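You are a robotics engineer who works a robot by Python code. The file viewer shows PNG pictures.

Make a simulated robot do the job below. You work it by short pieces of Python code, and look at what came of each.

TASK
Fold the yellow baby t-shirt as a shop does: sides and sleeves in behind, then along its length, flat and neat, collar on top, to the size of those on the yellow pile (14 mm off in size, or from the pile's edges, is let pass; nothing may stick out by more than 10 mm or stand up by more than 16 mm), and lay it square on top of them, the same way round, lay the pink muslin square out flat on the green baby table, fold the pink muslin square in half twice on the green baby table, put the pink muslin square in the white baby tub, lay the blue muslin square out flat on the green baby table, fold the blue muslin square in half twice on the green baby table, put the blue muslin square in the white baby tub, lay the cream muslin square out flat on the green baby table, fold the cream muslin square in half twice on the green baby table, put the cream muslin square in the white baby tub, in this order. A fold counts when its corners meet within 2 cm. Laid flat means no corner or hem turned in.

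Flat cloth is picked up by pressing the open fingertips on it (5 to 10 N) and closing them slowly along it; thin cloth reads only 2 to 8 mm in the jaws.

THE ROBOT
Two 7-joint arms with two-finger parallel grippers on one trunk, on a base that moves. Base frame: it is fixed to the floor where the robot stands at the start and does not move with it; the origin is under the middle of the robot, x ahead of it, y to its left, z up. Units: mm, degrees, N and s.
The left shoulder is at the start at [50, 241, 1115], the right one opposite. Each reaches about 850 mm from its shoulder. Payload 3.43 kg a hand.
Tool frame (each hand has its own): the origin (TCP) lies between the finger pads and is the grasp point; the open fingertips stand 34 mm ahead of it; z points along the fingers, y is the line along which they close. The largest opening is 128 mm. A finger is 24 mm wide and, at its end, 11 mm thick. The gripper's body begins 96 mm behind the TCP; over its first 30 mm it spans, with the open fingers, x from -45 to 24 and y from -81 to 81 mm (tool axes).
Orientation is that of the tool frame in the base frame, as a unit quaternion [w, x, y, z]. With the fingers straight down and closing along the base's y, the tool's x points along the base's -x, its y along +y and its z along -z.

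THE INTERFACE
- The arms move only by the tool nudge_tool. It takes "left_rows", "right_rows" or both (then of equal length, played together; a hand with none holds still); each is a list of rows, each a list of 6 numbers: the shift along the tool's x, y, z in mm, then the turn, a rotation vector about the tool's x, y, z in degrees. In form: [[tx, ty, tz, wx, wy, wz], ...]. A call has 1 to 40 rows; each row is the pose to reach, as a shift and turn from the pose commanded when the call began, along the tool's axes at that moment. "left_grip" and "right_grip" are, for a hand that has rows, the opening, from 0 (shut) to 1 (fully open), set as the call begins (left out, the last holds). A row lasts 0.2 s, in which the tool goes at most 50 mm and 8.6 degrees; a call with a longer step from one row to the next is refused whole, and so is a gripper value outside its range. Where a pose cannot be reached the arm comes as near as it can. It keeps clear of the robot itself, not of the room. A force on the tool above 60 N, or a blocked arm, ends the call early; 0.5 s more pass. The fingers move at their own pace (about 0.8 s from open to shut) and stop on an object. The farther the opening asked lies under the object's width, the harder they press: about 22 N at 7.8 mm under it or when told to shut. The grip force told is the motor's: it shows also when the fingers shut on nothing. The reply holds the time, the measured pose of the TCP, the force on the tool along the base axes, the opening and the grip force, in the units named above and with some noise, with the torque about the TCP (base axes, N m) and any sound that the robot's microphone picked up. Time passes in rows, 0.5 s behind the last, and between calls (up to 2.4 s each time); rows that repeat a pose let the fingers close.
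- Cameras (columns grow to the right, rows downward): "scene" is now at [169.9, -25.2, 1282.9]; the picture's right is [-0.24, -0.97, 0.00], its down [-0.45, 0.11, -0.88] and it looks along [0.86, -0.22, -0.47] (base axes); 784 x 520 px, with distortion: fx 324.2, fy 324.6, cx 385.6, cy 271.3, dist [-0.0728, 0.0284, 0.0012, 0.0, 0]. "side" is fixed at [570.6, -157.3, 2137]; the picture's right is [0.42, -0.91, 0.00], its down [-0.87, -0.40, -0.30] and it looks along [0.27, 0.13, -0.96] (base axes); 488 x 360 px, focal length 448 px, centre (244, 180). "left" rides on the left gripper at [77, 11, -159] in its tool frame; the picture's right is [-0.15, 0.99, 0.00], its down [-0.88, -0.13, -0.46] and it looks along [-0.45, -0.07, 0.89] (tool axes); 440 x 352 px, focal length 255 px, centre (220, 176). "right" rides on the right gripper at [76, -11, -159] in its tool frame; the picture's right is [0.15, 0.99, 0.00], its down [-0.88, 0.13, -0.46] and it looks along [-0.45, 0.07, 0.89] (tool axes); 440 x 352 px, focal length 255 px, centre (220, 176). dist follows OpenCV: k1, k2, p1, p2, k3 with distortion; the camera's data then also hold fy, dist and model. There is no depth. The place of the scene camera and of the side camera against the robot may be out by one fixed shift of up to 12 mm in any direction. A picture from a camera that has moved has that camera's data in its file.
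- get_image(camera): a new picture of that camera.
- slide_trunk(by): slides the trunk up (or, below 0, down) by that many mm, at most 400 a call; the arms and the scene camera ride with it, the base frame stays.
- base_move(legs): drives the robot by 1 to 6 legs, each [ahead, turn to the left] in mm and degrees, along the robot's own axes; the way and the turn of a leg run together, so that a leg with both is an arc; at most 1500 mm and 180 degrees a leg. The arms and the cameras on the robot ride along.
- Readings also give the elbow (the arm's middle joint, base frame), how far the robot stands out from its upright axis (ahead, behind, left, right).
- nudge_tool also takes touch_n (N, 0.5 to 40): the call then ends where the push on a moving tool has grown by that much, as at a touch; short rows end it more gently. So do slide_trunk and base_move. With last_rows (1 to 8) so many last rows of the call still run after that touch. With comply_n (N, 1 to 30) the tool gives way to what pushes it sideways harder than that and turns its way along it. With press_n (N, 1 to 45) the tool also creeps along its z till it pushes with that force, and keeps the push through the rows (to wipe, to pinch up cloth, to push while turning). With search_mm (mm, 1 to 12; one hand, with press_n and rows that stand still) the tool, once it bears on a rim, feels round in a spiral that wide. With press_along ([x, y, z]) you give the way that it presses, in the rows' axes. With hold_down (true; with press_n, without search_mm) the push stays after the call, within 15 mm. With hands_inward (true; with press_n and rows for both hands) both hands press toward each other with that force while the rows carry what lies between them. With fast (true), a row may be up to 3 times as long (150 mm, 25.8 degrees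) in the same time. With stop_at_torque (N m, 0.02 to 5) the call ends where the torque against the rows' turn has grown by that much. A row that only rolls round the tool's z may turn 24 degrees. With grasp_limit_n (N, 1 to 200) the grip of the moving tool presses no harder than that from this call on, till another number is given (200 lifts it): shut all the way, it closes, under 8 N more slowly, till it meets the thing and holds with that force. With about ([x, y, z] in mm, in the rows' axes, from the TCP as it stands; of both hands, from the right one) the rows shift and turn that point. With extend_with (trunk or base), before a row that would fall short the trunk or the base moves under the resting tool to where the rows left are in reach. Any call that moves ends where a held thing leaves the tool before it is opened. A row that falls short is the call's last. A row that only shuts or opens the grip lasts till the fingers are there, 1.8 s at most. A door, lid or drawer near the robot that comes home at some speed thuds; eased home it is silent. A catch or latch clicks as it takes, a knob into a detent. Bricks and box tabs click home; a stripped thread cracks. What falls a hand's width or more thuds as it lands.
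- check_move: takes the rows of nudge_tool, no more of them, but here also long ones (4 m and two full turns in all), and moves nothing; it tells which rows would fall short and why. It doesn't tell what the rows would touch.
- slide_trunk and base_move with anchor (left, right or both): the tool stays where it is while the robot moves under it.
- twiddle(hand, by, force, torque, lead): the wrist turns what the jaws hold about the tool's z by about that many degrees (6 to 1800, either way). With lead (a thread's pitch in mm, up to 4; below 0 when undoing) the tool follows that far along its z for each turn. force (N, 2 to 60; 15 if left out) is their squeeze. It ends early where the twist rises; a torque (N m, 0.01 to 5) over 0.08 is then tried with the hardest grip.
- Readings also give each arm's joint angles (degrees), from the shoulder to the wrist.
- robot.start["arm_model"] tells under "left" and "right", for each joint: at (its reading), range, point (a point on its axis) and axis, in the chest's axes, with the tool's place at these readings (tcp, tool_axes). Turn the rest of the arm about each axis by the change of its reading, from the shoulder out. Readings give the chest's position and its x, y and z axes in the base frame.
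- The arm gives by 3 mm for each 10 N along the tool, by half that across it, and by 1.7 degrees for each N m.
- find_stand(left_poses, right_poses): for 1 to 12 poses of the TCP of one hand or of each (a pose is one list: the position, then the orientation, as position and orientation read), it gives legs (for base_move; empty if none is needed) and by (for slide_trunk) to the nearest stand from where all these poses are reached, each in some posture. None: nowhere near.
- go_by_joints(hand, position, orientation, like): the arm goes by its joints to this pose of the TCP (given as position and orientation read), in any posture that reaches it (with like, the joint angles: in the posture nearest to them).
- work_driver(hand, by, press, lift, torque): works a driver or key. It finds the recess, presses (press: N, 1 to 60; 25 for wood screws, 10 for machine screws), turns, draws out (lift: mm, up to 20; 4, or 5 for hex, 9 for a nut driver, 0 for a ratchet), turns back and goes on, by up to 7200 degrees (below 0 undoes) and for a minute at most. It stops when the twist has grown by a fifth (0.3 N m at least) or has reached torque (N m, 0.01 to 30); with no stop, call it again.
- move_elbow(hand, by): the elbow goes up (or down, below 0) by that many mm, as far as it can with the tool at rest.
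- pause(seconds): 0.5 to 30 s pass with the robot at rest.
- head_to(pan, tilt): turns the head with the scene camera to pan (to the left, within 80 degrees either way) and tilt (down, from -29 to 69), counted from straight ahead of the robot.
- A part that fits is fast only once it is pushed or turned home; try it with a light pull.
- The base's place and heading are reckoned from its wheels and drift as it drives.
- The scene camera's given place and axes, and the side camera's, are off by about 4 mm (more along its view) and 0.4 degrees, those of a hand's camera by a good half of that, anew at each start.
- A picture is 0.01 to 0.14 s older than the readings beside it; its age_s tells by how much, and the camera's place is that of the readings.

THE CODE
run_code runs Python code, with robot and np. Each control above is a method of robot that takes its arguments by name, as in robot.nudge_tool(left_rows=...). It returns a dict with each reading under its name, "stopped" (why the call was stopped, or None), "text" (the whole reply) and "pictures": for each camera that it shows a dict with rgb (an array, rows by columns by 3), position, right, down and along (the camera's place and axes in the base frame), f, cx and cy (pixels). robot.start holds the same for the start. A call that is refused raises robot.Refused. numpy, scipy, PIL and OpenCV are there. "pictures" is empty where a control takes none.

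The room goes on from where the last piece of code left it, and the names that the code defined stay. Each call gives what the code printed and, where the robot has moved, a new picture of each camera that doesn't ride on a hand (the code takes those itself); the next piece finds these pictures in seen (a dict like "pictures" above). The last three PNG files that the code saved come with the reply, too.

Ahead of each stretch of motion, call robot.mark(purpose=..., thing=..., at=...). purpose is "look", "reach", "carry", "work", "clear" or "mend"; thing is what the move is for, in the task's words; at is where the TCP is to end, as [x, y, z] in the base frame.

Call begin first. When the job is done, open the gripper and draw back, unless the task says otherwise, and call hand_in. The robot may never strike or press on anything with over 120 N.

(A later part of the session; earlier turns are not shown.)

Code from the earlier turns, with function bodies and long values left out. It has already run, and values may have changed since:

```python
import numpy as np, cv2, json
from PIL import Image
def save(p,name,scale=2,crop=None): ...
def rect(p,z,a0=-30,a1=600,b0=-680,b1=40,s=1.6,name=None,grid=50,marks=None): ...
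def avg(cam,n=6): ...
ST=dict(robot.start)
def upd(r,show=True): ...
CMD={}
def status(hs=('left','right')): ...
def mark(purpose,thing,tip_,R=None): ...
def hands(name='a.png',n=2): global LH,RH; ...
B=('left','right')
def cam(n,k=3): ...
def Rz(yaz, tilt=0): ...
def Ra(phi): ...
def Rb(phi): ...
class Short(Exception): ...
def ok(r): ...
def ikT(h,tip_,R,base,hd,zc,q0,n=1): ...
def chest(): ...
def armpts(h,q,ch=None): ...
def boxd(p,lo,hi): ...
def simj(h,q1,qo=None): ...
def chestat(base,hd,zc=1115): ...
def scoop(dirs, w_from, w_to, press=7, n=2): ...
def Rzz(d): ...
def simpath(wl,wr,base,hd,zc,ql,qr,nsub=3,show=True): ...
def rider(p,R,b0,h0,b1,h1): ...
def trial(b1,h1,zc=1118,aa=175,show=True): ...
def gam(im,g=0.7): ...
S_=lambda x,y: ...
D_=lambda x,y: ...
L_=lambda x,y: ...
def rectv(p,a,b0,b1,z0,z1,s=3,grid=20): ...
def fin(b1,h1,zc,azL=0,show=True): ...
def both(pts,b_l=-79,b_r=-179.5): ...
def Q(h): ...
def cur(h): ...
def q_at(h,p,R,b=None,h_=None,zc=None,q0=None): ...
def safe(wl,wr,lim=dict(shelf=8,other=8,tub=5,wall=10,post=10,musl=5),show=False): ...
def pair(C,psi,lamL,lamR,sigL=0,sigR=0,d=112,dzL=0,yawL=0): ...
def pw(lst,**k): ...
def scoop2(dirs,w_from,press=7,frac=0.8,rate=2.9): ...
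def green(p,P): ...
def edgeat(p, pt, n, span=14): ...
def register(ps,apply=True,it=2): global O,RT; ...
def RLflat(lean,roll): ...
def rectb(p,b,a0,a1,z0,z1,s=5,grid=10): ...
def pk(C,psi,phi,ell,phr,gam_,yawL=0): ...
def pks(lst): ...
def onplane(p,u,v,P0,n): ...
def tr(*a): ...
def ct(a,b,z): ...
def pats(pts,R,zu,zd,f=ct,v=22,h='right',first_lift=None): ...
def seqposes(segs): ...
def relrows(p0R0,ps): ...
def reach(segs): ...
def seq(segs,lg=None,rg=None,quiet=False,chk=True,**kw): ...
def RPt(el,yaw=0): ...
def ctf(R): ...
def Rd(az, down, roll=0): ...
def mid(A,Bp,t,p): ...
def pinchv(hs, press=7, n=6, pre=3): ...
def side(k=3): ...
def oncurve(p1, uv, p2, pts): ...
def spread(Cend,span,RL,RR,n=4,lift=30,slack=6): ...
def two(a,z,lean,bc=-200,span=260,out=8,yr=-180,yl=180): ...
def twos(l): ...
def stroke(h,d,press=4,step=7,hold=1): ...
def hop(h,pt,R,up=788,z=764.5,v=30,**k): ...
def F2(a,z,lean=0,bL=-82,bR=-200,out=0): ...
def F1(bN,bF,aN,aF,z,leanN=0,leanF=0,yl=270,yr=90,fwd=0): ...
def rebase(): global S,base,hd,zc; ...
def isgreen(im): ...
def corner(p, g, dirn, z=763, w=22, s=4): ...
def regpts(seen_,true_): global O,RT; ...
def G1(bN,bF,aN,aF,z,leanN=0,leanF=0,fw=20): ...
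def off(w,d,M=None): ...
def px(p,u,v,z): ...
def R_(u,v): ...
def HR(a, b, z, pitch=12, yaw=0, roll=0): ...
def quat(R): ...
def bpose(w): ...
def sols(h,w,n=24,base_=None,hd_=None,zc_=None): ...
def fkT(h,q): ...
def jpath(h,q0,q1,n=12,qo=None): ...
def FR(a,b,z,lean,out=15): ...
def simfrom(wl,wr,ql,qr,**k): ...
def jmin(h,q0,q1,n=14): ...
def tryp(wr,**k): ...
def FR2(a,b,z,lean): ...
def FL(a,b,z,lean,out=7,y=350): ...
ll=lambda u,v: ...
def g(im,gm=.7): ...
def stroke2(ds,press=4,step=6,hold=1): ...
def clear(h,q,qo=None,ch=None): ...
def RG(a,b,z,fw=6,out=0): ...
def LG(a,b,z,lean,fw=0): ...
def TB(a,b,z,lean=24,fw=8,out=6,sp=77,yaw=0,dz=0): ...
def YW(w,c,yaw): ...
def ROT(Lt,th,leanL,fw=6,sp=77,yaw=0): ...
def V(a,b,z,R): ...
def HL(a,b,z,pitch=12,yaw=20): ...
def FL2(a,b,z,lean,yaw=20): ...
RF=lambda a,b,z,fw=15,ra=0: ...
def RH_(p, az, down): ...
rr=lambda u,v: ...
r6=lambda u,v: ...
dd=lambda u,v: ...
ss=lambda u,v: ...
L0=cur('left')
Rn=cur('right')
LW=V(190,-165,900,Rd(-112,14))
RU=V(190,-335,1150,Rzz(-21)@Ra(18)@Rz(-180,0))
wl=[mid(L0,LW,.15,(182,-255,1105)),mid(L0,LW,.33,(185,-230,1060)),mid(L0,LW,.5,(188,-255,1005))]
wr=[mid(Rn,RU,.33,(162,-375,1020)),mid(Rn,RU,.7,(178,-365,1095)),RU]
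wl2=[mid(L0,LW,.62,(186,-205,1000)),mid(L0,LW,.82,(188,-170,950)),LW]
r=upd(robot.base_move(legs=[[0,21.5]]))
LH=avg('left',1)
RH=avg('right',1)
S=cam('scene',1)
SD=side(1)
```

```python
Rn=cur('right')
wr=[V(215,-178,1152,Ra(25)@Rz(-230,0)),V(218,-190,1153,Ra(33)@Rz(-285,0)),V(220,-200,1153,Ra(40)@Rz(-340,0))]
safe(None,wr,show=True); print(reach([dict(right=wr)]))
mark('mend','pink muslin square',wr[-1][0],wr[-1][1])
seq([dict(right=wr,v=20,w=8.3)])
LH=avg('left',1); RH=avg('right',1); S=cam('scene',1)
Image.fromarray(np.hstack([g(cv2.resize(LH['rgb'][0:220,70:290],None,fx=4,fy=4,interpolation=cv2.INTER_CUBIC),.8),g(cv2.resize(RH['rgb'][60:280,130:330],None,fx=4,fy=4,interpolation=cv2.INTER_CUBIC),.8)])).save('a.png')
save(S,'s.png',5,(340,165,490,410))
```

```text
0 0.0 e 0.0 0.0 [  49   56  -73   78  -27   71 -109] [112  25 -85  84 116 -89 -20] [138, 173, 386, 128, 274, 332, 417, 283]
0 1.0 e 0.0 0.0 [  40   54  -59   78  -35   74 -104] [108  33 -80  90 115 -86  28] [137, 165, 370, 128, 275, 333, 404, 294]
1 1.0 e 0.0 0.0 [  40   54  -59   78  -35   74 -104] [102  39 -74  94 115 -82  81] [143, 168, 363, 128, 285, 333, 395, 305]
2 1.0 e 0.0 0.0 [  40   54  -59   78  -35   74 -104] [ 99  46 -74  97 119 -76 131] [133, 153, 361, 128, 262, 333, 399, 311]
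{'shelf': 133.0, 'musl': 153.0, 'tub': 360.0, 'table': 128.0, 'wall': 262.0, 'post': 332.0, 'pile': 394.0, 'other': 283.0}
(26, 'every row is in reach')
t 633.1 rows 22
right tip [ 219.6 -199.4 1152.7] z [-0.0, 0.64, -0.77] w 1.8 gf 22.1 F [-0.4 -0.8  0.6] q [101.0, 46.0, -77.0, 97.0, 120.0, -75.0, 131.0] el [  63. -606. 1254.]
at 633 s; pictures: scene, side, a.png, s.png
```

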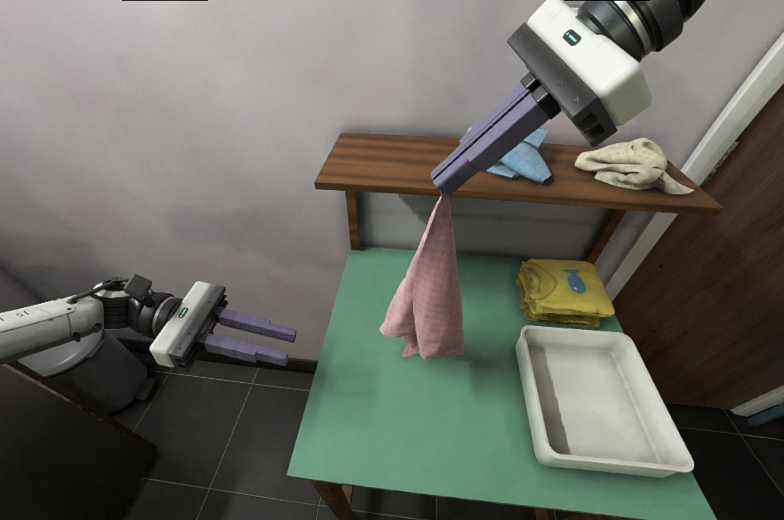

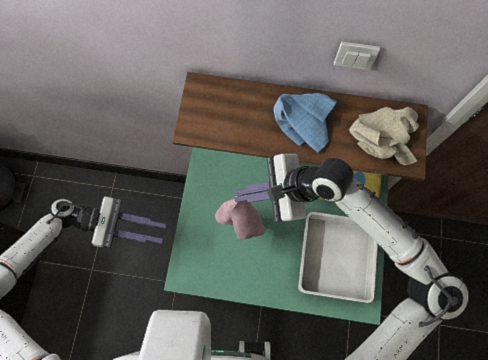

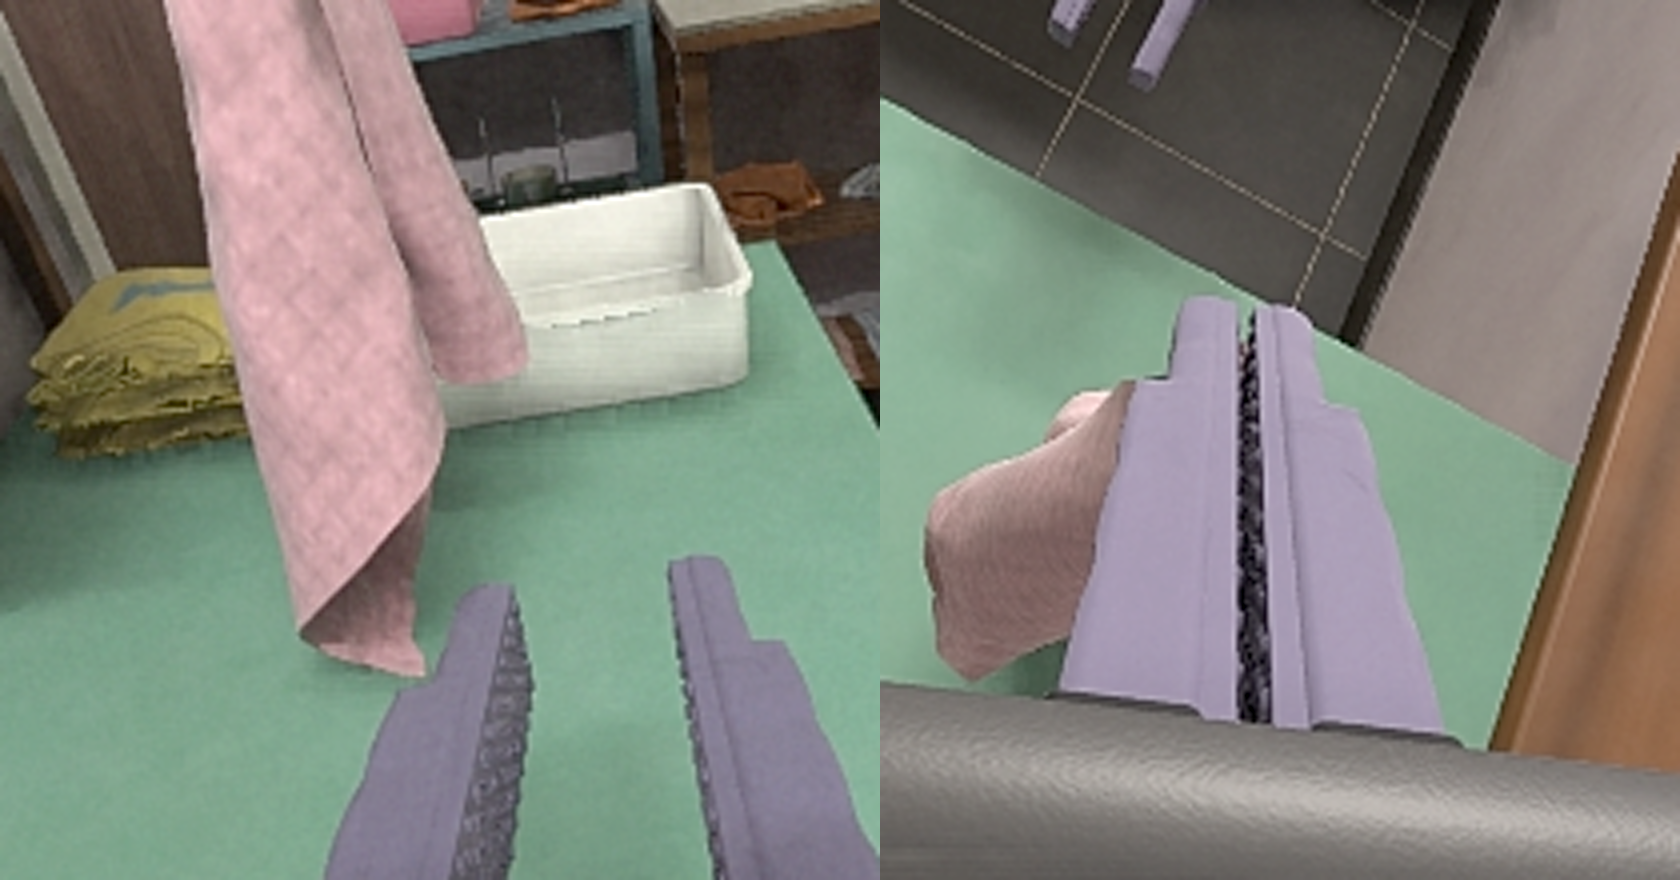

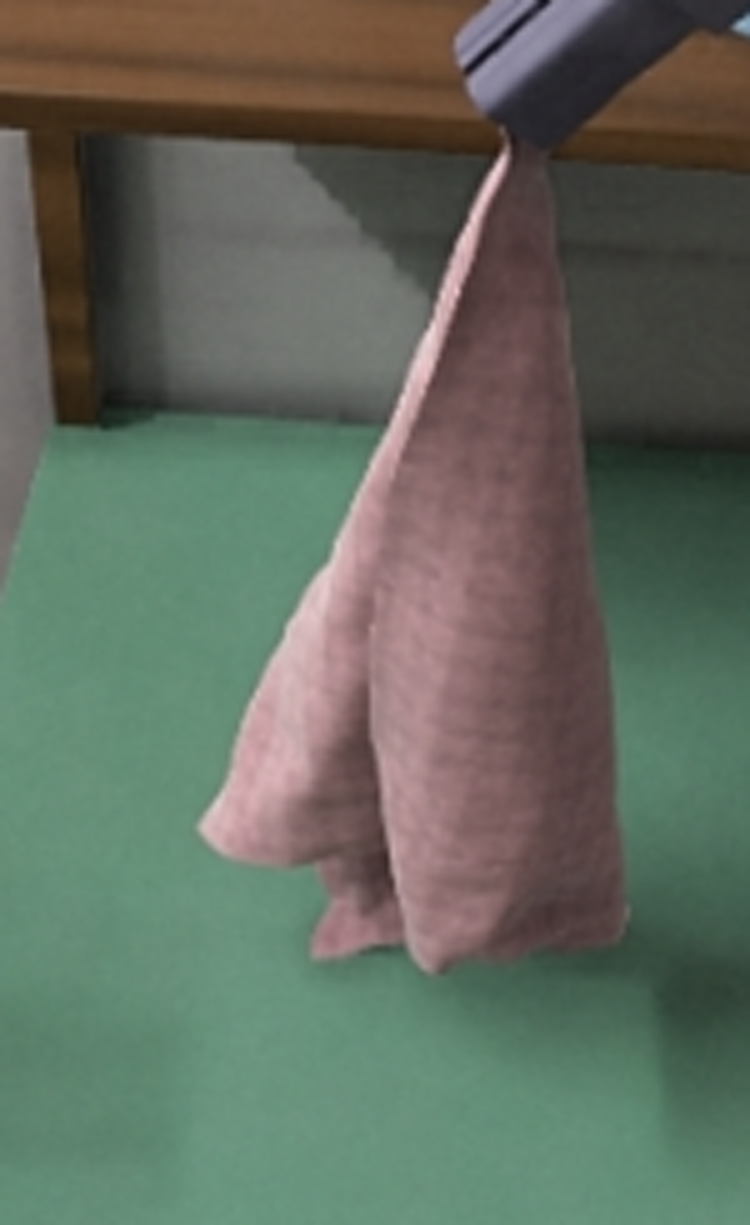

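```python
wr=[V(226,-208,1154,Ra(32)@Rz(-280,0)),V(232,-216,1155,Ra(25)@Rz(-220,0)),V(236,-222,1156,Ra(20)@Rz(-168,0))]
safe(None,wr); mark('mend','pink muslin square',wr[-1][0],wr[-1][1])
seq([dict(right=wr,v=20,w=8.3,hold=3)])
def look3():
    global LH,RH,S,SD
    LH=avg('left',1); RH=avg('right',1); S=cam('scene',1); SD=side(1)
look3(); Image.fromarray(g(cv2.resize(LH['rgb'][0:220,70:290],None,fx=5,fy=5,interpolation=cv2.INTER_CUBIC),.8)).save('a.png')
save(S,'s.png',5,(360,165,510,410))
```

```text
{'shelf': 123.0, 'musl': 133.0, 'tub': 354.0, 'table': 128.0, 'wall': 247.0, 'post': 333.0, 'pile': 381.0, 'other': 310.0}
t 638.7 rows 26
right tip [ 236.2 -221.1 1156.2] z [-0.0, 0.34, -0.94] w 1.8 gf 21.5 F [-1.  -0.4 -0.1] q [100.0, 31.0, -66.0, 84.0, 105.0, -102.0, -36.0] el [ 100. -535. 1259.]
at 639 s; pictures: scene, side, a.png, s.png
```

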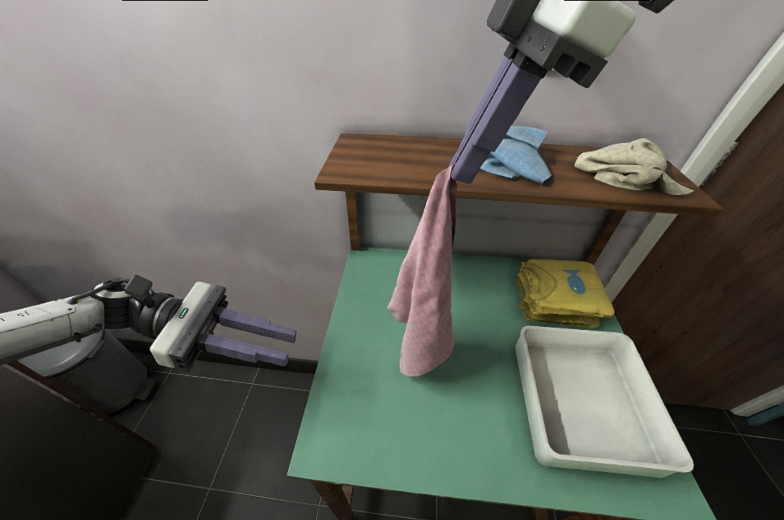

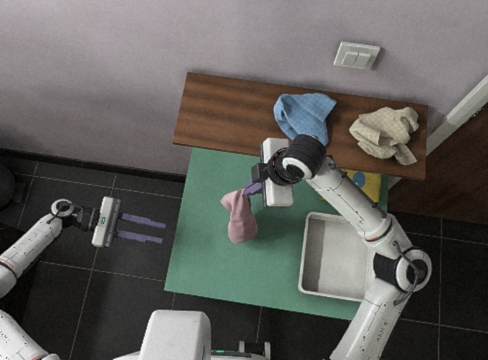

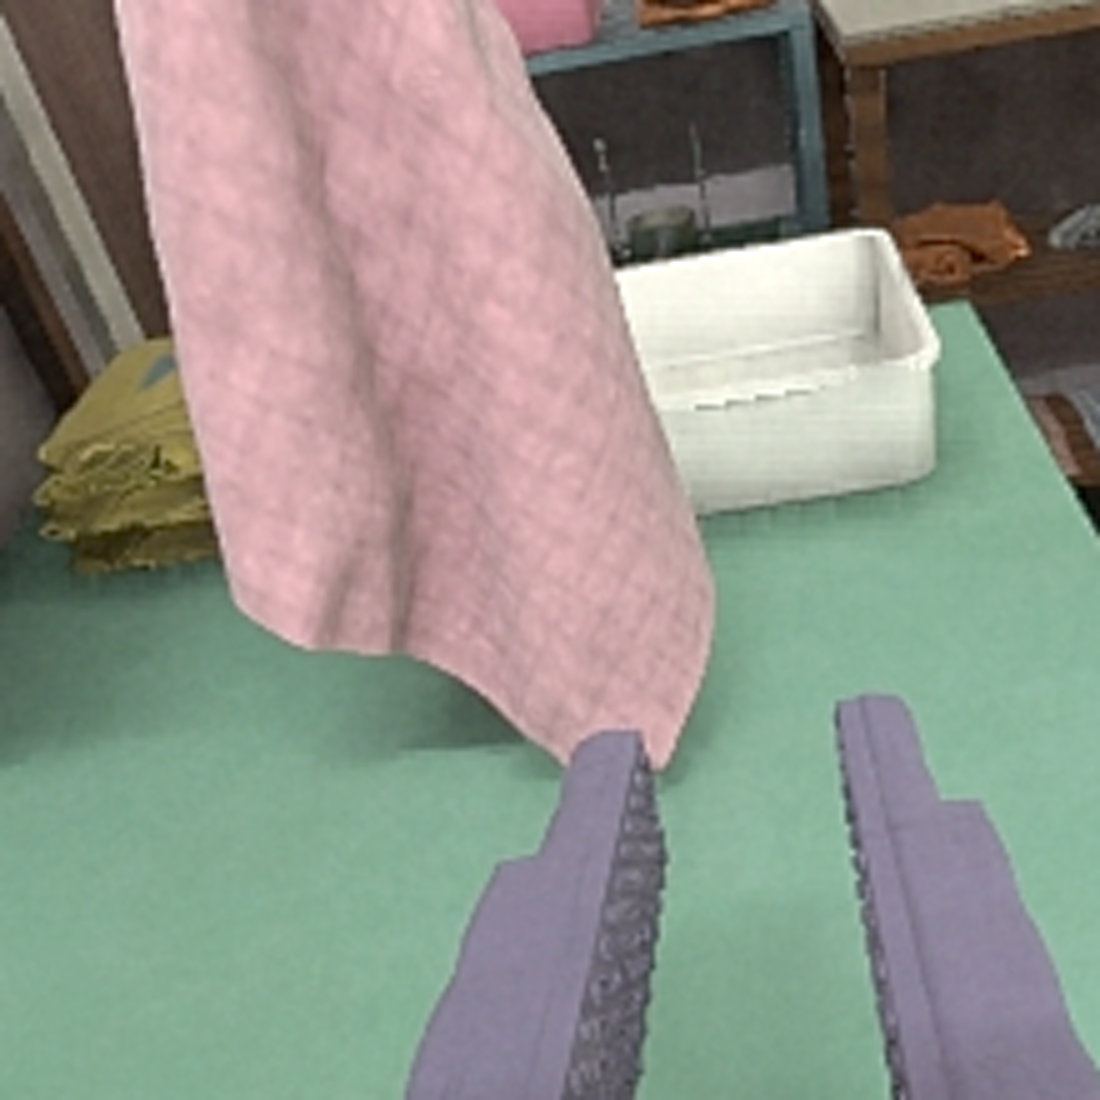

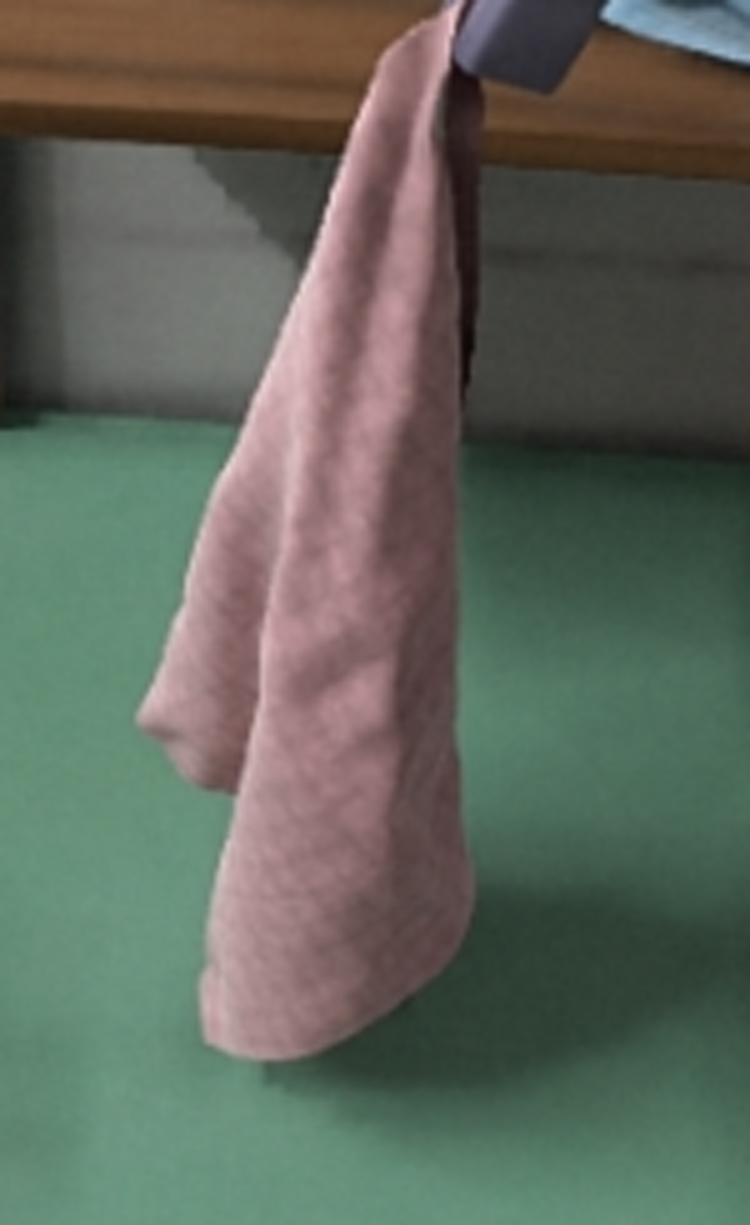

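```python
L0=cur('left'); Rn=cur('right')
LV=V(200,-130,830,Ra(-6)@Rz(265,0))
wl=[mid(L0,LV,.5,(175,-60,880)),LV]; wr=[V(240,-290,1145,Ra(20)@Rz(-168,0)),V(245,-345,1085,Ra(20)@Rz(-168,0))]
safe(wl,wr,show=True); mark('mend','pink muslin square',(205,-165,765),LV[1])
seq([dict(left=wl,right=wr,v=22,w=8.3,hold=1)],lg=26)
look3(); rect(LH,763,130,300,-290,-110,5,'a.png',grid=10); save(S,'s.png',5,(370,200,540,410))
```

```text
0 0.0 e 0.0 0.0 [  43   55  -64   78  -32   73 -105] [113  33 -86  84 118 -91 -40] [123, 133, 359, 128, 248, 333, 387, 326]
0 1.0 e 0.0 0.0 [ 53  56 -69 112 -92  49  -4] [113  44 -87  88 118 -92 -47] [113, 124, 321, 105, 244, 314, 345, 286]
1 1.0 e 0.0 0.0 [ 82  16 -98  86 -95  73  59] [105  53 -87  93 114 -90 -53] [46, 105, 241, 66, 239, 230, 271, 172]
{'shelf': 46.0, 'musl': 105.0, 'tub': 241.0, 'table': 66.0, 'wall': 239.0, 'post': 230.0, 'pile': 271.0, 'other': 172.0}
t 642.5 rows 16
left tip [ 200.2 -130.1  830.2] z [-0.0, -0.1, -0.99] w 25.6 gf 0.1 F [ 0.5 -1.1  0.9] q [104.0, 6.0, -130.0, 85.0, -65.0, 49.0, 54.0] el [  66.  106. 1269.]
right tip [ 244.6 -345.  1085.2] z [-0.0, 0.34, -0.94] w 1.8 gf 22.2 F [ 0.3 -0.1  0.3] q [90.0, 51.0, -65.0, 93.0, 105.0, -99.0, -50.0] el [  49. -628. 1214.]
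at 643 s; pictures: scene, side, a.png, s.png
```

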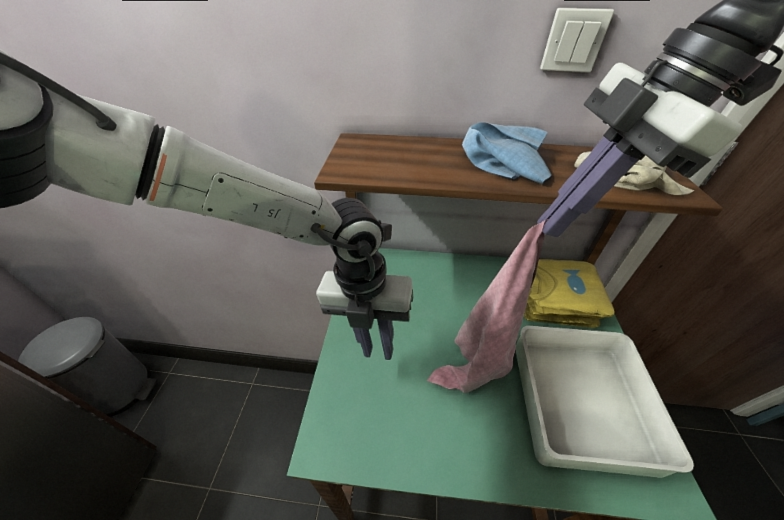

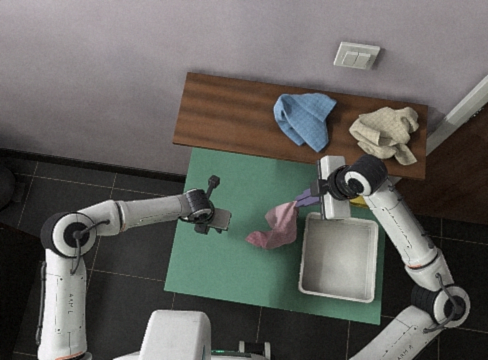

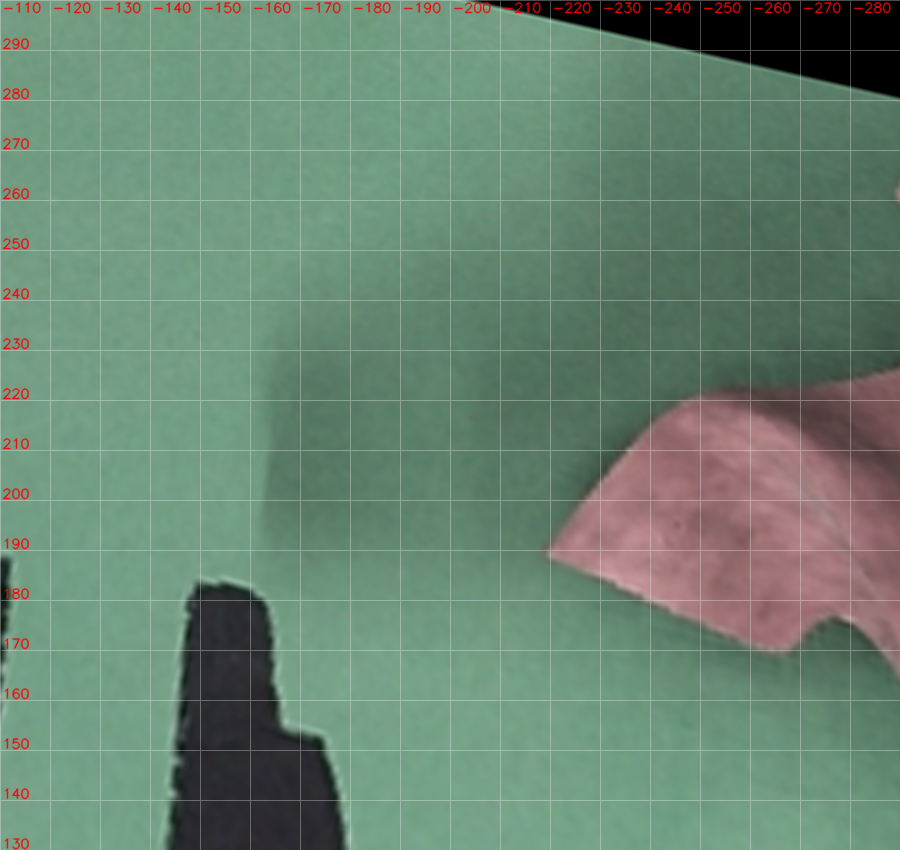

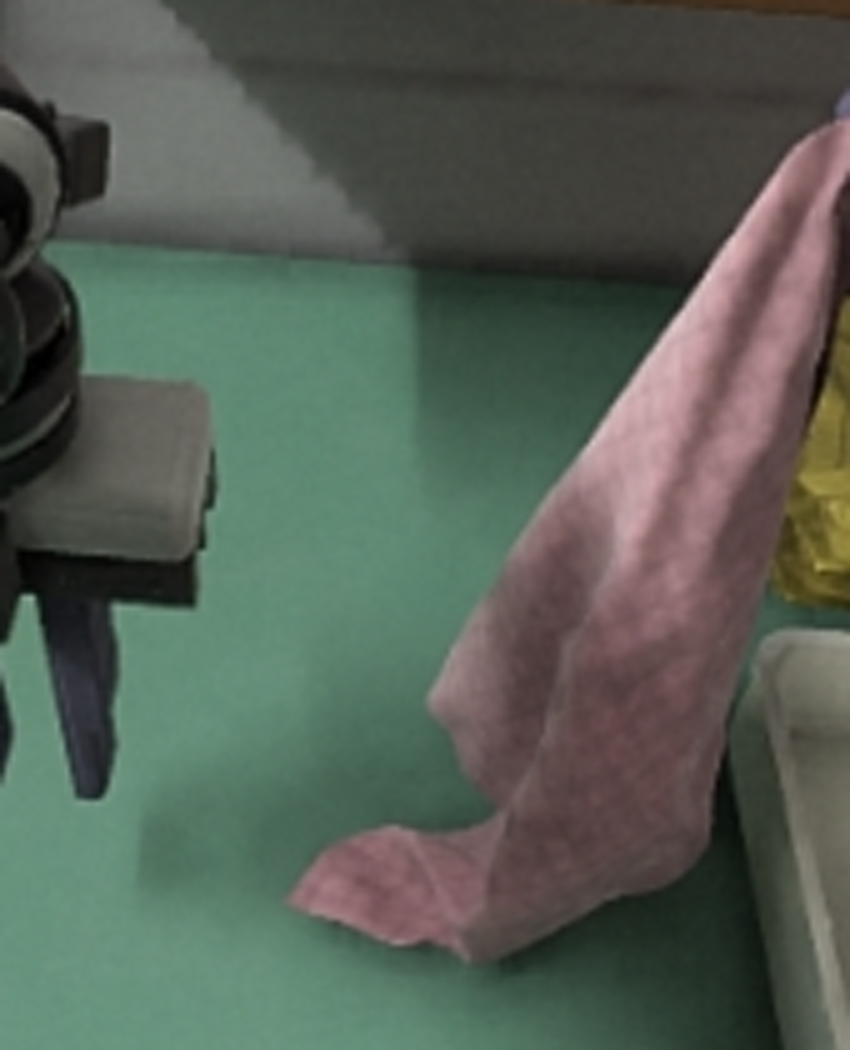

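```python
RLp=Rz(280,0)
wl=[V(193,-205,800,RLp),V(191.5,-230,783,RLp),V(191.5,-230.5,764.5,RLp)]
safe(wl,None); seq([dict(left=wl,v=24)],lg=30,quiet=True); pinchv(['left'],7)
look3(); save(LH,'a.png',4,(130,90,310,230))
```

```text
{'shelf': 45.0, 'musl': 104.0, 'tub': 113.0, 'table': 2.0, 'wall': 240.0, 'post': 229.0, 'pile': 186.0, 'other': 67.0}
pressed [([191.5, -231.0, 761.3], 3.7)]
t 648.5
left tip [ 191.6 -231.1  761.2] z [-0.0, -0.0, -1.0] w 1.4 gf 22.7 F [-1.9  0.7  6.4] q [85.0, -12.0, -121.0, 62.0, -80.0, 62.0, 77.0] el [  71.    6. 1170.]
at 649 s; pictures: scene, side, a.png
```

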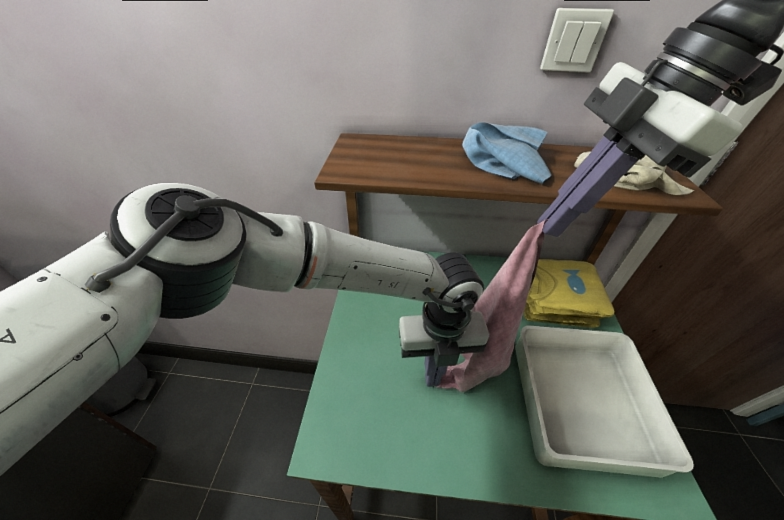

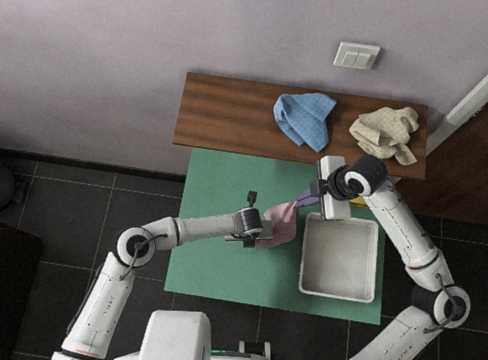

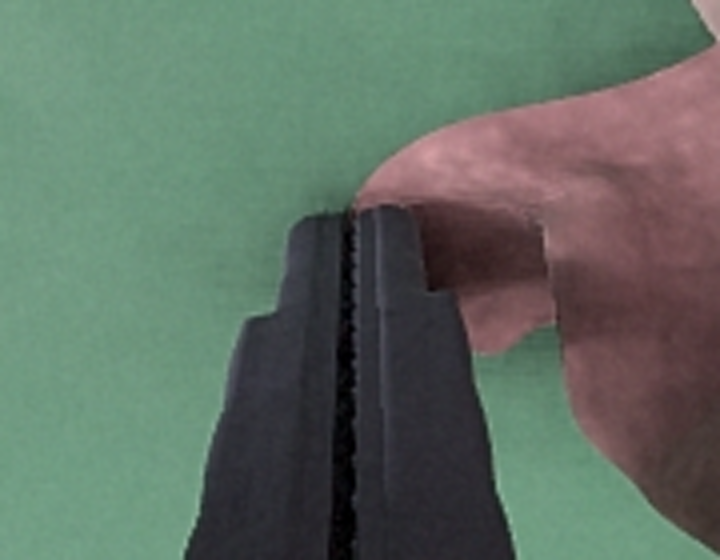

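```python
def DG(aL,bL,aR,bR,z,fwL=0,fwR=0,dz=0):
    az=np.degrees(np.arctan2(bL-bR,aL-aR))
    return V(aL,bL,z+dz,Rb(fwL)@Ra(-12)@Rz(az+180,0)),V(aR,bR,z,Rb(fwR)@Ra(14)@Rz(az-270,0))
P=[(V(185,-205,800,Ra(-3)@Rz(278,0)),V(225,-350,1085,Ra(20)@Rz(-170,0))),(V(150,-85,915,Ra(-8)@Rz(270,0)),V(140,-372,1060,Ra(18)@Rz(-180,0))),DG(70,8,15,-383,1030,-5,-12)]
P2=[DG(48,6,-12,-383,995,-8,-18),DG(140,2,70,-378,955,5,-5),DG(240,-5,160,-372,860,18,3),DG(298,-12,213,-366,782,25,5)]
safe([p[0] for p in P+P2],[p[1] for p in P+P2],show=True); print(reach([dict(left=[p[0] for p in P+P2],right=[p[1] for p in P+P2])]))
```

```text
0 0.0 e 0.0 0.0 [  74   -8 -103   62  -99   73   77] [106  53 -87  93 114 -90 -53] [78, 106, 111, 0, 240, 280, 185, 75]
0 1.0 e 0.0 0.0 [ 78   1 -99  76 -99  75  78] [106  56 -87  98 114 -90 -49] [63, 114, 163, 37, 260, 270, 229, 103]
1 1.0 e 0.0 0.0 [ 93  30 -98 106 -86  76  69] [104  69 -84 119 113 -89 -31] [100, 185, 229, 150, 303, 281, 290, 228]
2 1.0 e 0.0 0.0 [109  54 -95 120 -65  85  53] [100  77 -81 136 121 -93 -12] [214, 272, 197, 261, 361, 376, 362, 339]
3 1.0 e 0.0 0.0 [103  55 -95 124 -68  84  54] [ 90  79 -80 138 119 -90 -12] [202, 274, 166, 224, 372, 374, 360, 337]
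4 1.0 e 0.0 0.0 [ 94  51 -92 117 -86  77  49] [ 84  75 -81 134 102 -83 -15] [150, 228, 123, 188, 326, 319, 279, 329]
5 1.0 e 0.0 0.0 [  75   44  -88  105 -111   64   43] [ 65  66 -77 120  81 -72 -20] [79, 165, 30, 94, 270, 249, 168, 314]
6 1.0 e 0.0 0.0 [  65   37  -88   90 -123   52   39] [ 54  57 -74 104  73 -67 -26] [69, 147, 10, 16, 237, 215, 104, 299]
{'shelf': 63.0, 'musl': 106.0, 'tub': 8.0, 'table': 0.0, 'wall': 237.0, 'post': 215.0, 'pile': 104.0, 'other': 75.0}
(25, 'every row is in reach')
at 649 s; pictures: scene, side
```

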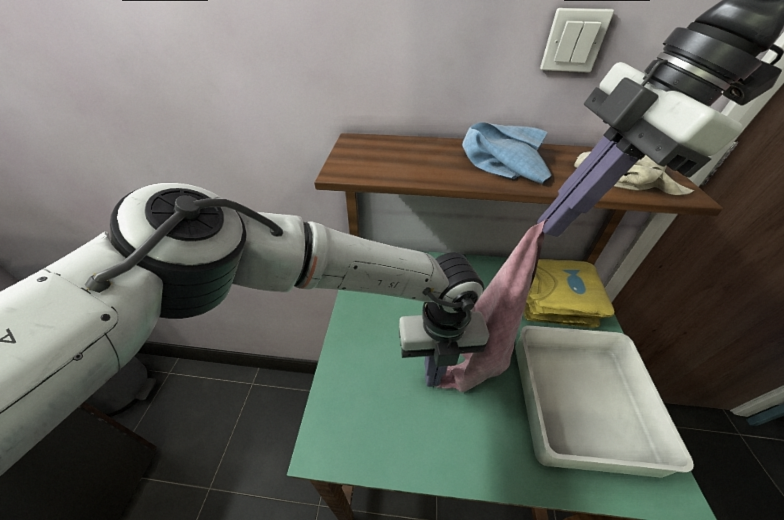

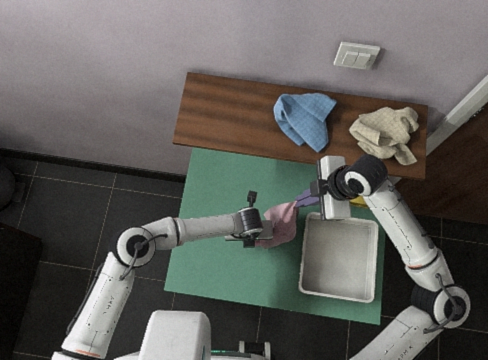

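```python
mark('mend','pink muslin square',P[-1][0][0],P[-1][0][1])
seq([dict(left=[p[0] for p in P],right=[p[1] for p in P],v=26,w=6,hold=1)])
look3(); save(S,'s.png',3,(230,250,640,520)); hands('a.png',1)
```

```text
t 652.7 rows 19
left tip [  70.7    8.2 1029.7] z [-0.08, -0.21, -0.98] w 1.4 gf 22.1 F [-1.4 -1.2  1.1] q [120.0, 52.0, -107.0, 120.0, -61.0, 80.0, 50.0] el [ -79.  310. 1302.]
right tip [  14.8 -382.8 1030.7] z [-0.2, 0.24, -0.95] w 1.8 gf 22.1 F [-0.1  0.9  0.9] q [83.0, 76.0, -62.0, 136.0, 120.0, -96.0, -10.0] el [ -59. -706. 1203.]
at 653 s; pictures: scene, side, s.png, a.png
```

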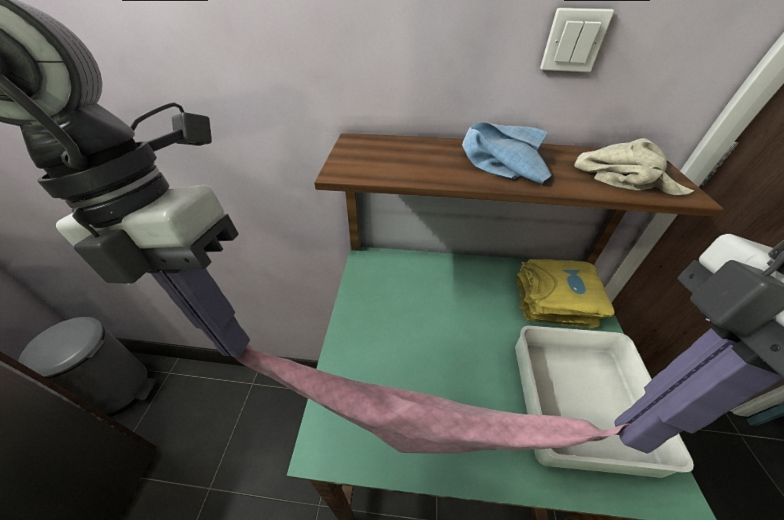

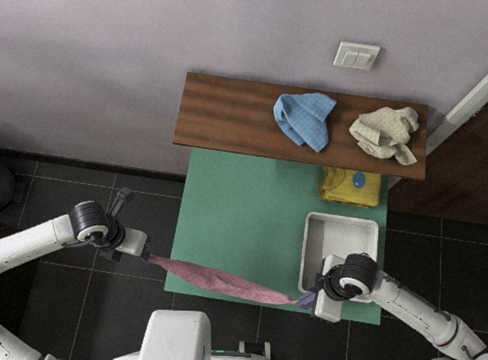

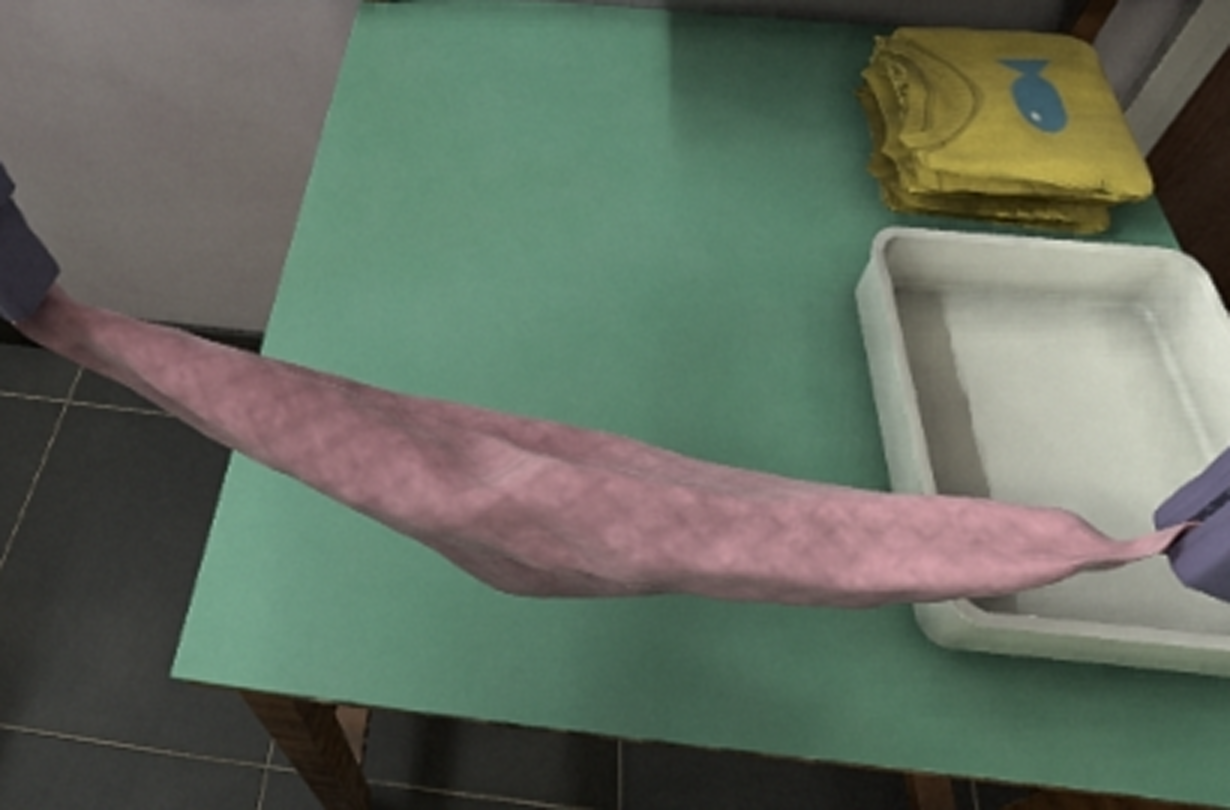

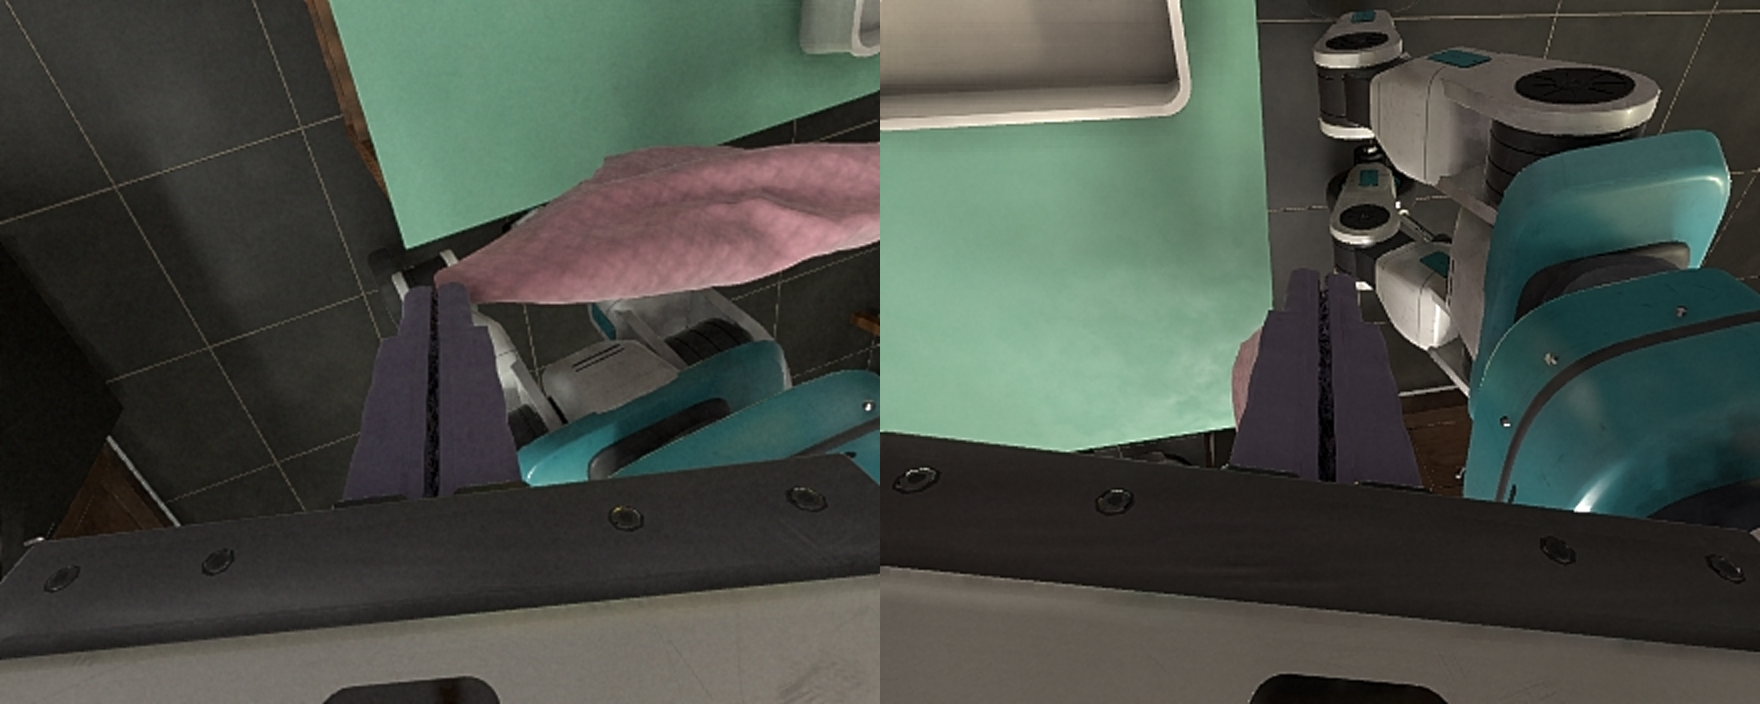

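```python
P2=[DG(42,10,-18,-385,1000,-8,-18),DG(140,6,70,-380,958,5,-5),DG(240,-2,160,-372,862,18,3),DG(298,-12,215,-364,784,25,5)]
mark('mend','pink muslin square',P2[-1][0][0],P2[-1][0][1])
seq([dict(left=[p[0] for p in P2],right=[p[1] for p in P2],v=24,w=6)])
look3(); Image.fromarray(np.hstack([rect(SD,765,-10,340,-410,20,2,grid=50),rect(S,765,-10,340,-410,20,2,grid=50)])).save('s.png')
```

```text
t 657.6 rows 18
left tip [299.2 -12.8 783.6] z [0.41, -0.21, -0.89] w 1.4 gf 22.1 F [-2.5  0.3  1. ] q [87.0, 32.0, -120.0, 90.0, -114.0, 36.0, 52.0] el [  19.  237. 1180.]
right tip [ 215.3 -363.5  784.1] z [0.08, 0.24, -0.97] w 1.8 gf 22.3 F [-0.2 -1.2  0.4] q [62.0, 57.0, -83.0, 104.0, 76.0, -64.0, -25.0] el [   6. -652. 1117.]
at 658 s; pictures: scene, side, s.png
```

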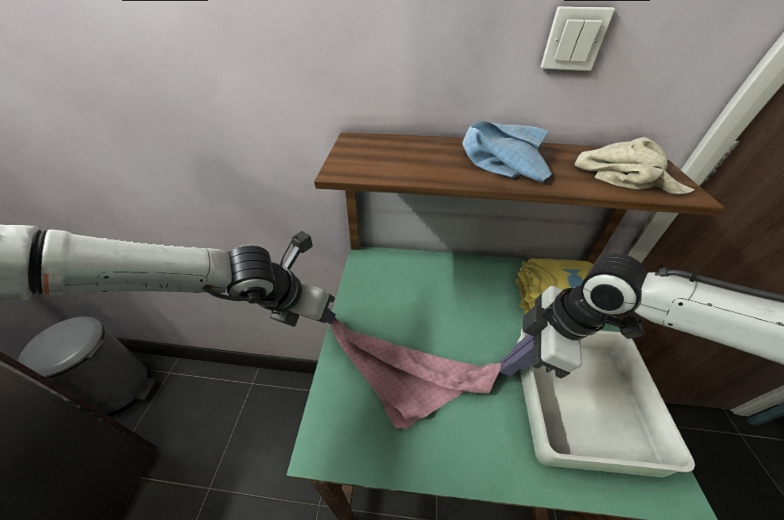

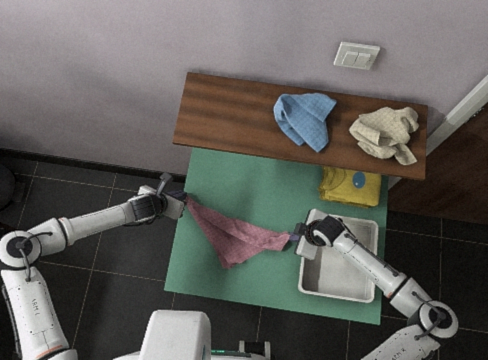

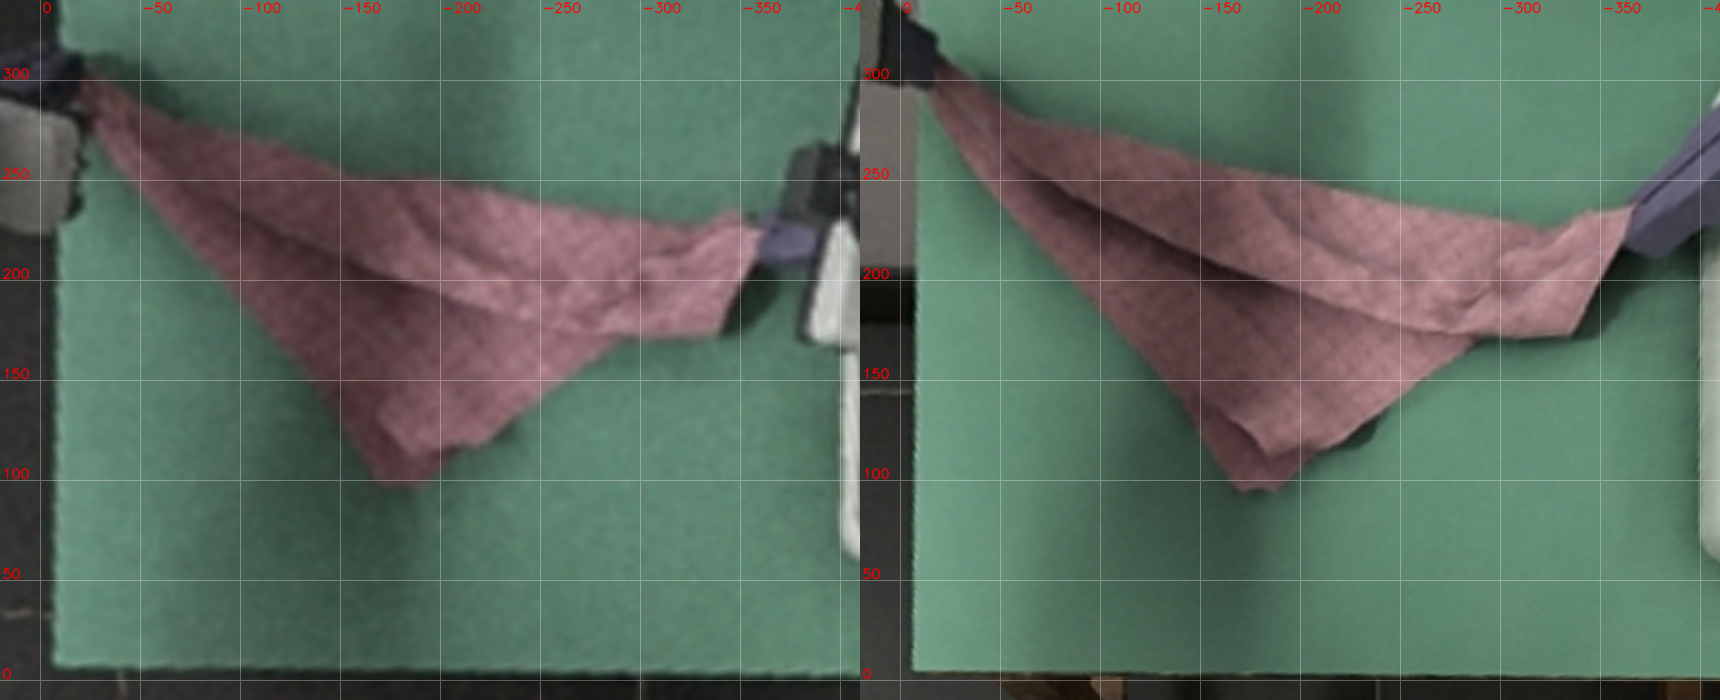

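```python
status()
look3()
S=cam('scene',3); SD=side(3)
rect(S,765,a0=-20,a1=360,b0=-420,b1=40,s=2.4,name='a.png')
rect(SD,765,a0=-20,a1=360,b0=-420,b1=40,s=2.4,name='b.png')
hands('c.png')
```

```text
left tip [299.2 -12.8 783.6] z [0.41, -0.21, -0.89] w 1.4 gf 22.1 F [-2.5  0.3  1. ] q [87.0, 32.0, -120.0, 90.0, -114.0, 36.0, 52.0] el [  19.  237. 1180.]
right tip [ 215.3 -363.5  784.1] z [0.08, 0.24, -0.97] w 1.8 gf 22.3 F [-0.2 -1.2  0.4] q [62.0, 57.0, -83.0, 104.0, 76.0, -64.0, -25.0] el [   6. -652. 1117.]
at 658 s; pictures: a.png, b.png, c.png
```

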